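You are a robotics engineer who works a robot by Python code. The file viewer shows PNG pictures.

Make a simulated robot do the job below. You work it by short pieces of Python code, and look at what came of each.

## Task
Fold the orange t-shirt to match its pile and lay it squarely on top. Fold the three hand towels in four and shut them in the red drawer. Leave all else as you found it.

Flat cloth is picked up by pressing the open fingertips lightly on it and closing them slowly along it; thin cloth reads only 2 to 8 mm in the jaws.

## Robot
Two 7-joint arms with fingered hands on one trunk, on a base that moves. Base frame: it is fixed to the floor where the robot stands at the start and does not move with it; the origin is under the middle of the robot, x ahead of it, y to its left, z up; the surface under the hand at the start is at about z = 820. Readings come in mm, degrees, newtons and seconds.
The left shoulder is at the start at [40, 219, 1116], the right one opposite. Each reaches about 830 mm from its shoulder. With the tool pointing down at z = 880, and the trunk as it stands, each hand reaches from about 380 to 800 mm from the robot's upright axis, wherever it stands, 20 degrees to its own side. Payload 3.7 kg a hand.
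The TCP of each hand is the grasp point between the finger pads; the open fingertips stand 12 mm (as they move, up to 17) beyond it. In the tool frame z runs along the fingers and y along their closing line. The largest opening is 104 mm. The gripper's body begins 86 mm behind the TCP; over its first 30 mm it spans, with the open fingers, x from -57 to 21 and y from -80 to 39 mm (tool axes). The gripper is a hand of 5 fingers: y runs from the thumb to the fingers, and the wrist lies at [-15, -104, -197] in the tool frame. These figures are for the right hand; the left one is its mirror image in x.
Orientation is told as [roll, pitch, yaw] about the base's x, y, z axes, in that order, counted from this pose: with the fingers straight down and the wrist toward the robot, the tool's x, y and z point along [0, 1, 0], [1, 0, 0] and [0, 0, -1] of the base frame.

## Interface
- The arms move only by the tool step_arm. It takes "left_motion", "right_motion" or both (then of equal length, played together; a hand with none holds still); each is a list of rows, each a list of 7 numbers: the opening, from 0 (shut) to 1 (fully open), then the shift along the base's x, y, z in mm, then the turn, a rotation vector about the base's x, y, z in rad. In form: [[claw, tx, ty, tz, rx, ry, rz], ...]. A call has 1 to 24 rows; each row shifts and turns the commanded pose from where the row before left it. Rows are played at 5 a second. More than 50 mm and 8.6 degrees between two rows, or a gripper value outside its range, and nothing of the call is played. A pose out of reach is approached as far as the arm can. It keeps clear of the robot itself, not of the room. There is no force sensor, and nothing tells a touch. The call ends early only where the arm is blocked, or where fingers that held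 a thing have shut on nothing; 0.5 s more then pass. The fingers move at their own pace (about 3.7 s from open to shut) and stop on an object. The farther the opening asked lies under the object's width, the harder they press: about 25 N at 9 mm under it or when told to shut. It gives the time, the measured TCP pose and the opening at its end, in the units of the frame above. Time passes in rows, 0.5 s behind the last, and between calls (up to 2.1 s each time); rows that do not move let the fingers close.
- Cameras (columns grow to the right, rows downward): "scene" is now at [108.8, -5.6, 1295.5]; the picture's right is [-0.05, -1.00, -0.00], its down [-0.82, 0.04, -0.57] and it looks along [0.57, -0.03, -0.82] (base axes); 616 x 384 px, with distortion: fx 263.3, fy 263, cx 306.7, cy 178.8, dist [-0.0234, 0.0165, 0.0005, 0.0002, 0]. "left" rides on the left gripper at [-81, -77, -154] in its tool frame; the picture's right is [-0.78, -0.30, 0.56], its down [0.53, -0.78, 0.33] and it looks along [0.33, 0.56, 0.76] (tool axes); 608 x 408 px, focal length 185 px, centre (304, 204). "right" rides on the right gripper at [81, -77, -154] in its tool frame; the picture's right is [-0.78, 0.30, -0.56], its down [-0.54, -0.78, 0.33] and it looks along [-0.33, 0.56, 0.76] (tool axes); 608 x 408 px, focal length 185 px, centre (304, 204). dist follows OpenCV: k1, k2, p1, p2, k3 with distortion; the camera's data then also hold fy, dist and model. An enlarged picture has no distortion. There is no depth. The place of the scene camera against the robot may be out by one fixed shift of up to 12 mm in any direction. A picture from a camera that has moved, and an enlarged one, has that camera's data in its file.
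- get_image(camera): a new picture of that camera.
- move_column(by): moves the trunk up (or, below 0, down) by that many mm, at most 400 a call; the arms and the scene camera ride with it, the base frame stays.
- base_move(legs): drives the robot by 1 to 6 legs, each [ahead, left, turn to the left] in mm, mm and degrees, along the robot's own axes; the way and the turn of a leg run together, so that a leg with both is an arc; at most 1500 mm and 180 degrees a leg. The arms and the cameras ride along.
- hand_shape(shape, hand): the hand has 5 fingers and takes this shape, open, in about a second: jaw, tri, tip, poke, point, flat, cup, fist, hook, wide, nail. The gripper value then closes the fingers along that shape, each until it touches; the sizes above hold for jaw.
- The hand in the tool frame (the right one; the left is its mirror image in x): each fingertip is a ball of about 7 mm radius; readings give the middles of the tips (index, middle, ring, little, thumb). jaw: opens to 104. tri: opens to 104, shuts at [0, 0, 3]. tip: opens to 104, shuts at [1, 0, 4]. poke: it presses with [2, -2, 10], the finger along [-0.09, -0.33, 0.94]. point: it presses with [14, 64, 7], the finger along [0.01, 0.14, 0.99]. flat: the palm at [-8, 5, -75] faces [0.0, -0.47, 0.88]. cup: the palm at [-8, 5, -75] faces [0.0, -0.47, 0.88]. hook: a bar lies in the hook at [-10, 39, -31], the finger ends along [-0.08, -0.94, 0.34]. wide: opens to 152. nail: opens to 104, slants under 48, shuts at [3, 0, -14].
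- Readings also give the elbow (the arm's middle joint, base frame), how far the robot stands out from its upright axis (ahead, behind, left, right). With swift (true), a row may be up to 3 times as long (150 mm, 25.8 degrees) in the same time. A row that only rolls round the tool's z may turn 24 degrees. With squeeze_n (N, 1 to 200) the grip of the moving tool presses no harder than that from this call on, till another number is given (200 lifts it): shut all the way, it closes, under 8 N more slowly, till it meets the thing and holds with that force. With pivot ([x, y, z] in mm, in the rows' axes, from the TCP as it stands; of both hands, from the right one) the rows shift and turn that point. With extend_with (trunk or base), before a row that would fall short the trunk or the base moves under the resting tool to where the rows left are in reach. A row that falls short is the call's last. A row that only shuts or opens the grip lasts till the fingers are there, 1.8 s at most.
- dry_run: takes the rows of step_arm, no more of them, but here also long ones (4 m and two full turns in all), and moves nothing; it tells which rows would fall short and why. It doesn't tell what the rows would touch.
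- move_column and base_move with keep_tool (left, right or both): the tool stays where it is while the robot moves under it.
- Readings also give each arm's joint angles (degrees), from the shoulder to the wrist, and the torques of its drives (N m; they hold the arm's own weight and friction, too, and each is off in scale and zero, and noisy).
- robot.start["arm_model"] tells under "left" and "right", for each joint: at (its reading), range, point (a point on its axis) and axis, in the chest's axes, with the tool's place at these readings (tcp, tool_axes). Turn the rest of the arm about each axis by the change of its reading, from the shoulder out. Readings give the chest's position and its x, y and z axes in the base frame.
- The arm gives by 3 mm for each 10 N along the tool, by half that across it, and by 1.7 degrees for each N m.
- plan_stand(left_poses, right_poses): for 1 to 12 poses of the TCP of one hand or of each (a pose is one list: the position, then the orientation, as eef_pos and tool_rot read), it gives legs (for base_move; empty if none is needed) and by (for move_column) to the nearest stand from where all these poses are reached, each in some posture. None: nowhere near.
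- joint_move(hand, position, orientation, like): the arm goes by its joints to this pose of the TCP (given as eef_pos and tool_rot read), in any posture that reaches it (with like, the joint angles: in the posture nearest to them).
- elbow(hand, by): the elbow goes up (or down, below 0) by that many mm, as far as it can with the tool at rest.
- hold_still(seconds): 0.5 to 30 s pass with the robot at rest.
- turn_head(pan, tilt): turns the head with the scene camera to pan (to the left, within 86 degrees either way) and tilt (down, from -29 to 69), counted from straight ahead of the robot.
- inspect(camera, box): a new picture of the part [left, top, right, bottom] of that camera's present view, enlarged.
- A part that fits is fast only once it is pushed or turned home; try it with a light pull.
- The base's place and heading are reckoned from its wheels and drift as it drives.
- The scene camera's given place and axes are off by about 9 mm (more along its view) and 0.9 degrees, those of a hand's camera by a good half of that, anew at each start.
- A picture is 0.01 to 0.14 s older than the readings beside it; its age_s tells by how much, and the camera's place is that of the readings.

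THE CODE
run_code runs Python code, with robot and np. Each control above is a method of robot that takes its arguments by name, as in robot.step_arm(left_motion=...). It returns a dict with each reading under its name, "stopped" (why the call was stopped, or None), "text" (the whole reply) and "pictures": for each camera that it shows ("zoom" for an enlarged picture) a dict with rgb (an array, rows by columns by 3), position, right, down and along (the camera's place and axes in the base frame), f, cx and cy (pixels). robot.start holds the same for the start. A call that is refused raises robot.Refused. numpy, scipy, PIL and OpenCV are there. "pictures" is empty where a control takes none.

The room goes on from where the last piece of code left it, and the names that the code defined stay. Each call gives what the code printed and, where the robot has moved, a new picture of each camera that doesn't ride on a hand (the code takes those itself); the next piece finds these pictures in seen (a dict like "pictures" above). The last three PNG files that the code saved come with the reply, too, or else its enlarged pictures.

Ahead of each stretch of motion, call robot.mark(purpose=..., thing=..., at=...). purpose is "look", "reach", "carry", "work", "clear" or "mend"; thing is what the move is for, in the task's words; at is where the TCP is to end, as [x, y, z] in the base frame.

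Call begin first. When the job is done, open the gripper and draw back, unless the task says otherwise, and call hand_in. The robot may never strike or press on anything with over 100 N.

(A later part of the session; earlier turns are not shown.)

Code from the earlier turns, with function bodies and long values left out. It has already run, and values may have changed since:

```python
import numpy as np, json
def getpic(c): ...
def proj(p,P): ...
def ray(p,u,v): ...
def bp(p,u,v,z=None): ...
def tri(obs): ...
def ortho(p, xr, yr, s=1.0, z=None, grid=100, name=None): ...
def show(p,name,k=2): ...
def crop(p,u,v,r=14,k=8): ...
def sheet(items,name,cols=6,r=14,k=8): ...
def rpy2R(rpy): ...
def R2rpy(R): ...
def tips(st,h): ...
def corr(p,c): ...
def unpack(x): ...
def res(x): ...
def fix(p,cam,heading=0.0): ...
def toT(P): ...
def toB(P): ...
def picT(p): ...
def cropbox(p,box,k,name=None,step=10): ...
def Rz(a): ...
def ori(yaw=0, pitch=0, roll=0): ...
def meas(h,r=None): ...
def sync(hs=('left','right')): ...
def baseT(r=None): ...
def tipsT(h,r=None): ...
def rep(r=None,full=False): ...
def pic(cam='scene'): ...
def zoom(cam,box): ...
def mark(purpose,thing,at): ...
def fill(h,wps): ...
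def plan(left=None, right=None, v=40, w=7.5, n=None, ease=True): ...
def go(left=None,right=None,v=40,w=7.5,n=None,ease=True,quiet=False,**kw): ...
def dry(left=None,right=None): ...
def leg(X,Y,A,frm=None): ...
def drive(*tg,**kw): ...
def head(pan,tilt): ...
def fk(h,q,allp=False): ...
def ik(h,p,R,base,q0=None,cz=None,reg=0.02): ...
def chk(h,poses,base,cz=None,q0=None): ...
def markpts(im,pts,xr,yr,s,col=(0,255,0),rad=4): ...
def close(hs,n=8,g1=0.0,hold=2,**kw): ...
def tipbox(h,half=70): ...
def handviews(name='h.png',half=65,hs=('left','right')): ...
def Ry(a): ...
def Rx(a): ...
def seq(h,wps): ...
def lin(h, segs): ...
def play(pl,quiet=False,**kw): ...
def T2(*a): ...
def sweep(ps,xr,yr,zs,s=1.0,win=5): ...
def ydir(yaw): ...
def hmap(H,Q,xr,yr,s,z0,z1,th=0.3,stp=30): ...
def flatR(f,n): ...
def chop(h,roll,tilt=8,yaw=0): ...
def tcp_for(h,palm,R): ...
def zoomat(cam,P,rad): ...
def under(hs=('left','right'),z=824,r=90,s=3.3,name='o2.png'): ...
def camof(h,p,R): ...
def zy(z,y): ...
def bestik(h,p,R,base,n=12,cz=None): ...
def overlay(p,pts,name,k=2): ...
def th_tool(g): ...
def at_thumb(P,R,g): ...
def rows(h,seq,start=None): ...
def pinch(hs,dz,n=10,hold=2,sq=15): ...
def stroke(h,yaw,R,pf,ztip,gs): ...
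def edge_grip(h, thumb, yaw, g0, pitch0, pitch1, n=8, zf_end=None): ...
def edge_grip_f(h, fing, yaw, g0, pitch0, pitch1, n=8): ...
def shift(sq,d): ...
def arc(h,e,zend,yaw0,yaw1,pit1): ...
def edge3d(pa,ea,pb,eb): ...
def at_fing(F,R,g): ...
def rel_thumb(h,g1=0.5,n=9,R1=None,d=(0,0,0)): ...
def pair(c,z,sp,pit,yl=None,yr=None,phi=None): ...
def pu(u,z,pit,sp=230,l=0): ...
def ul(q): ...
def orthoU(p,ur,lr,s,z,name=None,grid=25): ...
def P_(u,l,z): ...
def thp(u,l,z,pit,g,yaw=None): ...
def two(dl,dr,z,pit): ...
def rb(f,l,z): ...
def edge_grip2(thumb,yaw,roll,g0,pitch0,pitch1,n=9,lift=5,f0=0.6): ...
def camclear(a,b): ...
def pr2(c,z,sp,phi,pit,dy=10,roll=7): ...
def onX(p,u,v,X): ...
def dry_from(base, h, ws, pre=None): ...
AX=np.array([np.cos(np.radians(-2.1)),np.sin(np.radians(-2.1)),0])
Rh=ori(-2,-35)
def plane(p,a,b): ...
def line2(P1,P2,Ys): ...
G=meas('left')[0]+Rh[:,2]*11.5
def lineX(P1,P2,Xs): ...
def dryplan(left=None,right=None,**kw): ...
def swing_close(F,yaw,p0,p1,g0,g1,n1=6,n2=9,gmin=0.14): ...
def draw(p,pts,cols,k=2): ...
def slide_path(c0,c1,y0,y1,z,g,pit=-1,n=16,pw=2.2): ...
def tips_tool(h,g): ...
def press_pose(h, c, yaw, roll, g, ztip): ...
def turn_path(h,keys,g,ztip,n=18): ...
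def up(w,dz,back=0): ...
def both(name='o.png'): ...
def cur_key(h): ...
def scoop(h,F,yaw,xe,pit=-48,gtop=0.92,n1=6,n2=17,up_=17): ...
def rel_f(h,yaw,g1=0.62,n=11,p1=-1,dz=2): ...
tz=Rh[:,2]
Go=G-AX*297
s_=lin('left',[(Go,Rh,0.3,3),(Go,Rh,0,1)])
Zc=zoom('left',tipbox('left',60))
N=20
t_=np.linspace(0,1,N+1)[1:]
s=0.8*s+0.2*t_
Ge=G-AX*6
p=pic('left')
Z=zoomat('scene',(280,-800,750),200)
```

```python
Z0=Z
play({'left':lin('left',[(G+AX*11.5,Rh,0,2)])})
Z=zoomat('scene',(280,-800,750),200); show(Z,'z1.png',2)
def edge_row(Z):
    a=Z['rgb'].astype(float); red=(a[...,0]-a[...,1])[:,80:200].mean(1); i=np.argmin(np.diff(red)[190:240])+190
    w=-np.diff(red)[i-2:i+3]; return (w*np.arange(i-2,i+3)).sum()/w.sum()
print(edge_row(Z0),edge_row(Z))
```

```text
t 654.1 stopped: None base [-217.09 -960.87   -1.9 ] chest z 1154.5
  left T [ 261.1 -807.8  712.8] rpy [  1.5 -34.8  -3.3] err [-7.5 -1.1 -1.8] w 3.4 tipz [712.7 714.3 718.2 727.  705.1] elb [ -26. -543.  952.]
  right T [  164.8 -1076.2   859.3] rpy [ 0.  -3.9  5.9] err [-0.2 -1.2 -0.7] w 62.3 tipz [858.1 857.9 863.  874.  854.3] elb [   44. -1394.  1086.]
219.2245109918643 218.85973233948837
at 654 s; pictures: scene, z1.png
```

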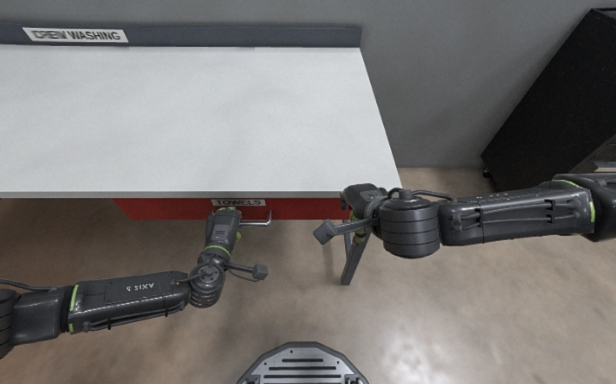

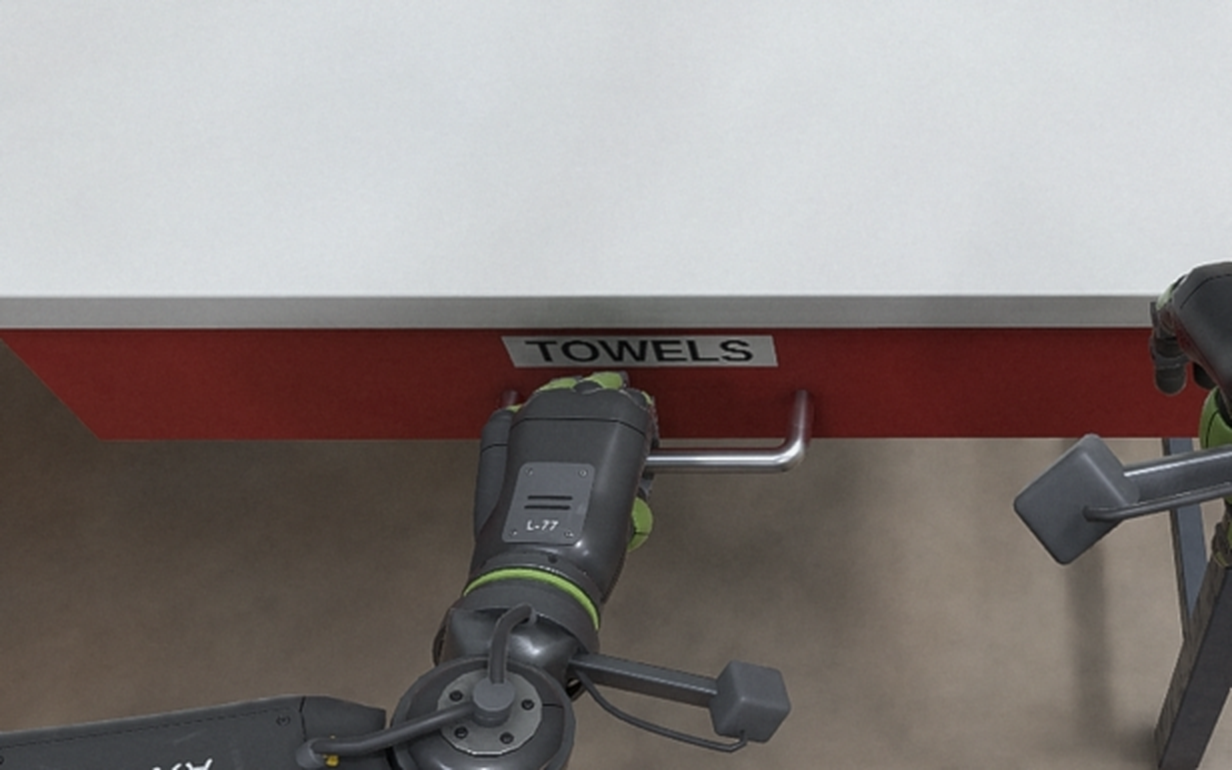

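```python
Gs=G+AX*3.5
s_=lin('left',[(Gs,Rh,0.12,1),(Gs,Rh,0.3,4),(Gs-tz*26,Rh,0.32,2)])
mark('clear','red drawer',(140,-700,850))
play({'left':s_},quiet=True)
Z1=zoomat('scene',(280,-800,750),200)
wl=[((195,-780,780),ori(-6,-34),0.55),((140,-700,850),ori(-14,-26),0.9)]
wr=[((160,-1100,868),ori(8,-6),0.75),((150,-1140,880),ori(12,-10),0.9)]
if dryplan(left=wl,right=wr,v=32): go(left=wl,right=wr,v=32)
Z=zoomat('scene',(280,-800,750),200); show(Z,'z1.png',2); print(edge_row(Z0),edge_row(Z1),edge_row(Z))
p=pic('right'); show(p,'r.png',2)
p=pic('left'); show(p,'l.png',2)
```

```text
8 rows: right hand would fall short: row 7 (row 7: joint 4 at its end (1 is at the shoulder); short by 6.0 mm and 1.0 degrees; the last pose is in reach with the trunk moved by 50.0 mm; with extend_with the robot looks for a place from which the rows are in reach)
219.2245109918643 219.27379081543563 219.28252461322083
at 657 s; pictures: scene, z1.png, r.png, l.png
```

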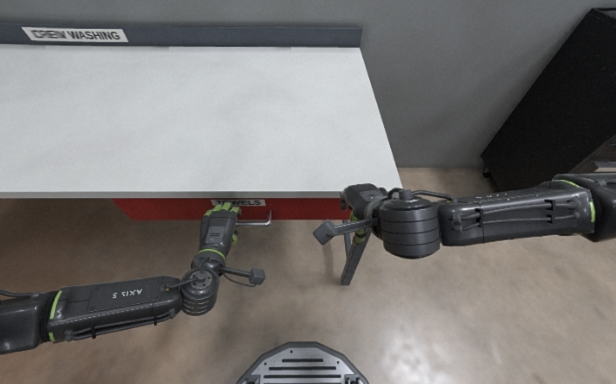

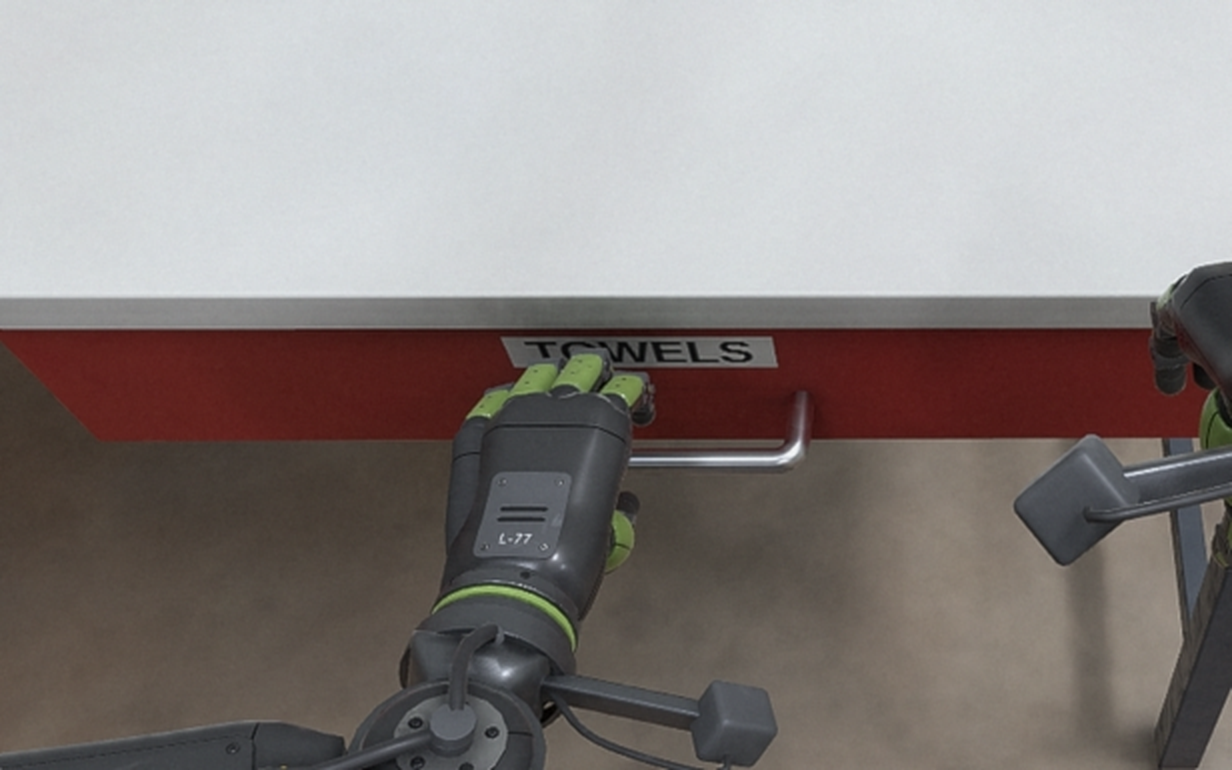

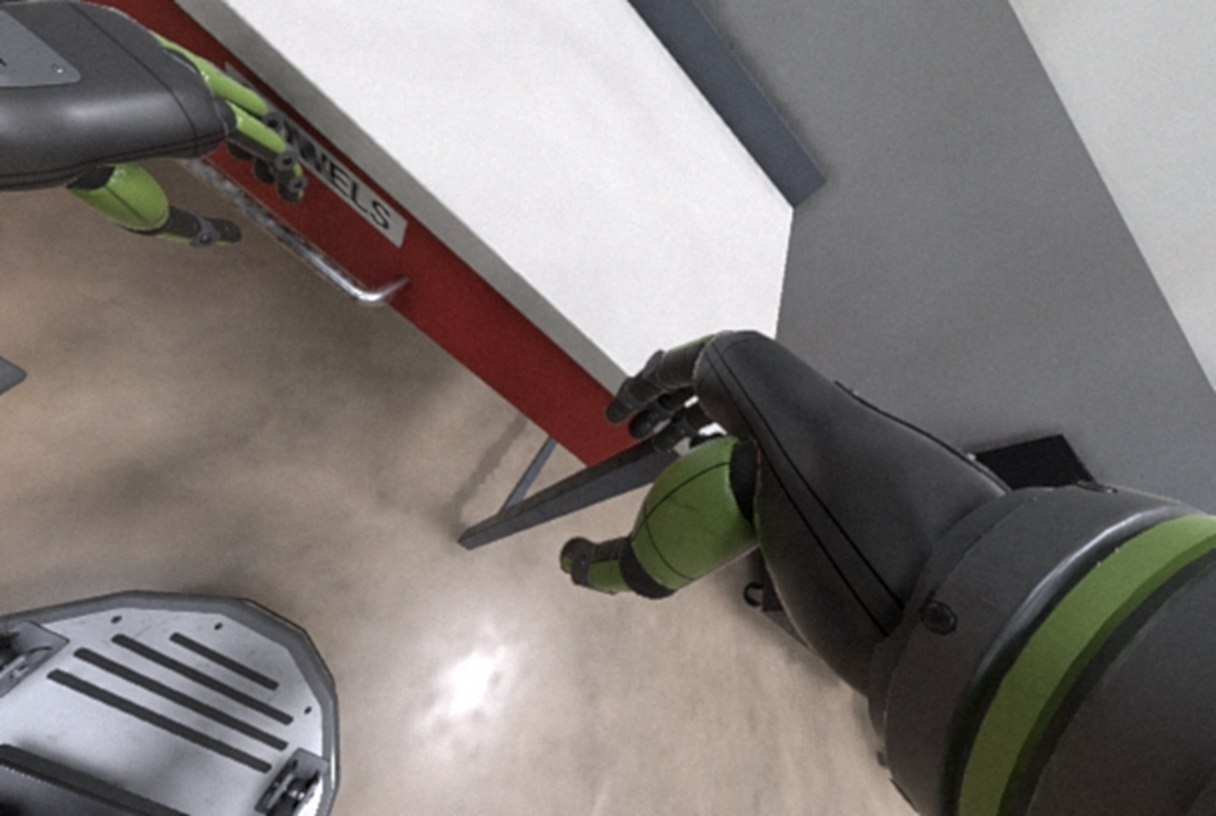

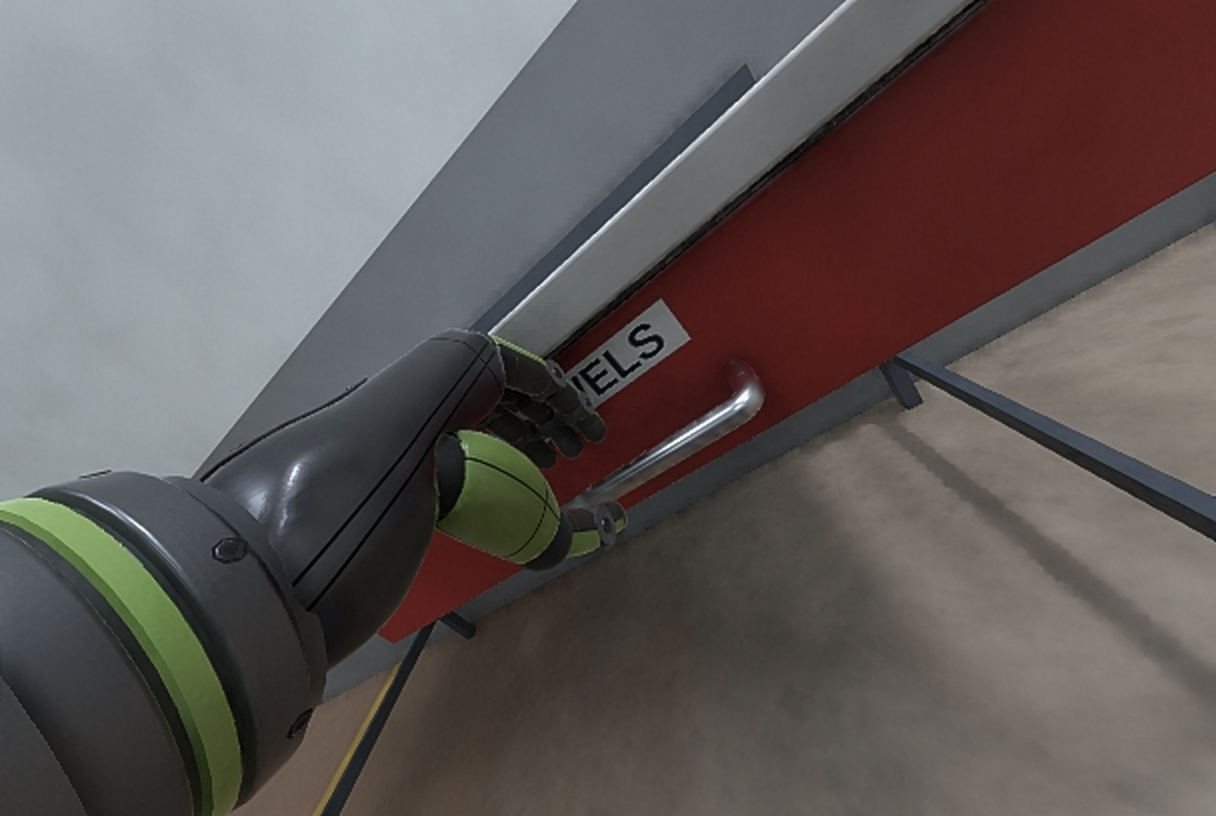

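```python
wl=[((195,-785,775),ori(-6,-34),0.55),((140,-745,815),ori(-12,-28),0.85)]
if dryplan(left=wl,v=30):
    mark('clear','red drawer',wl[-1][0]); go(left=wl,v=30)
Z=zoomat('scene',(280,-800,750),200); print(edge_row(Z)); show(Z,'z1.png',2)
mark('look','orange t-shirt',wl[-1][0])
head(48,32)
p=pic('scene'); show(p,'sc.png',2)
```

```text
6 rows: every row is in reach
t 658.4 stopped: None base [-216.99 -960.89   -1.9 ] chest z 1154.9
  left T [ 138.6 -745.   816.3] rpy [  0.  -28.2 -11.8] err [-1.4  0.   1.3] w 90.0 tipz [837.1 837.7 839.7 854.8 789.4] elb [-108. -441. 1074.]
  right T [  165.5 -1075.8   859. ] rpy [ 0.  -3.9  5.9] err [ 0.5 -0.8 -1. ] w 62.3 tipz [857.8 857.6 862.7 873.7 854. ] elb [   44. -1394.  1086.]
219.15624227441285
at 660 s; pictures: scene, z1.png, sc.png
```

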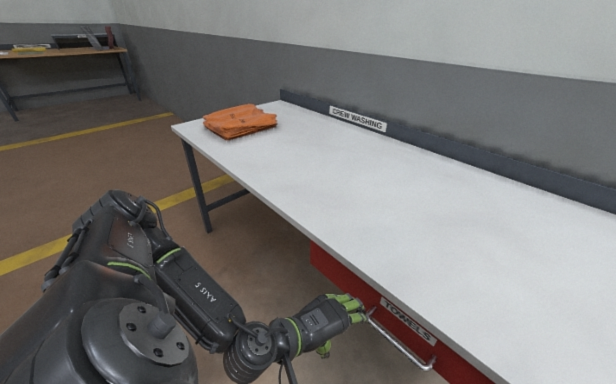

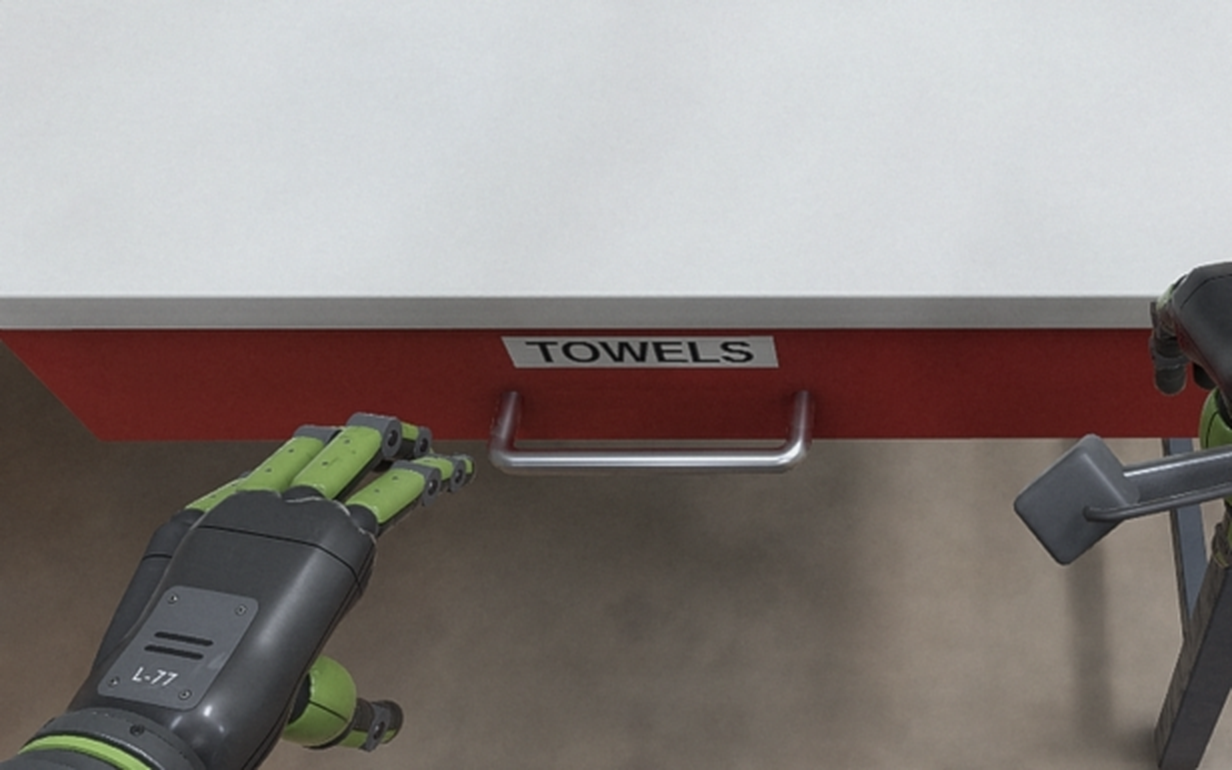

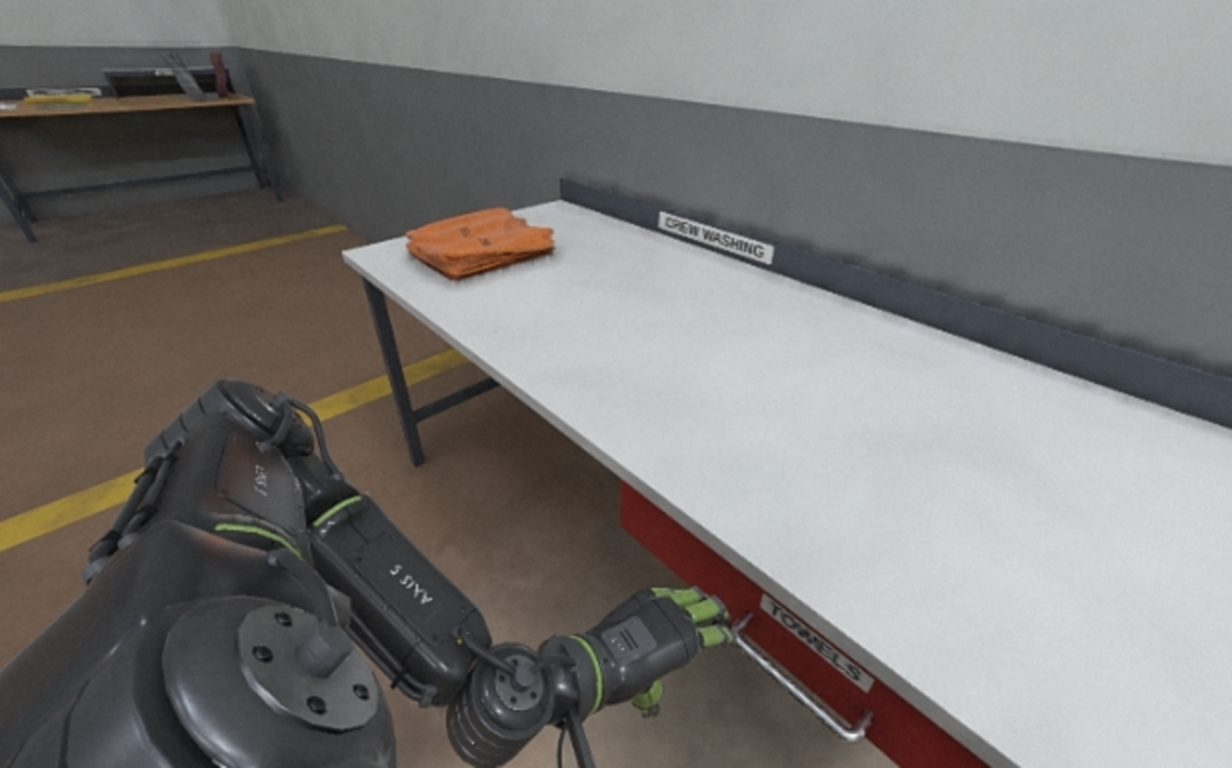

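```python
Z=zoom('scene',[188,88,292,153]); show(Z,'z1.png',2)
```

```text
at 660 s; pictures: z1.png
```

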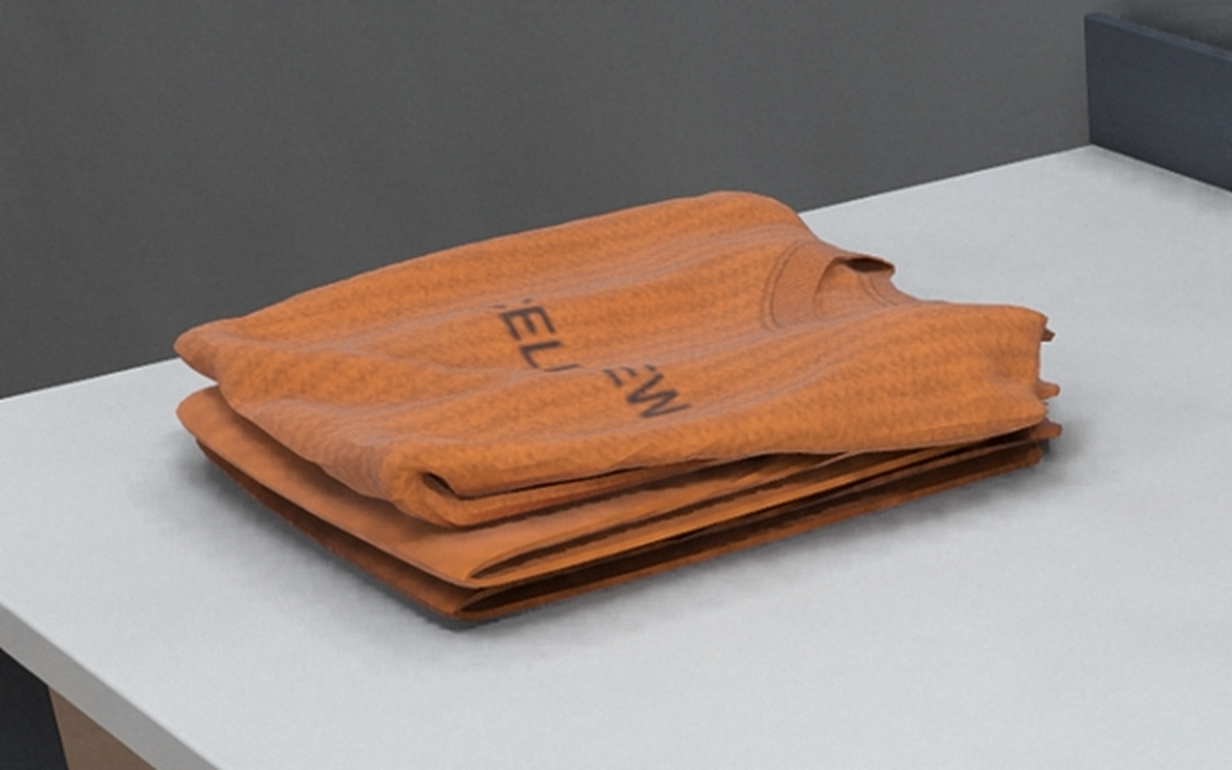

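Request:
hand_in()

```text
Handed in.
```

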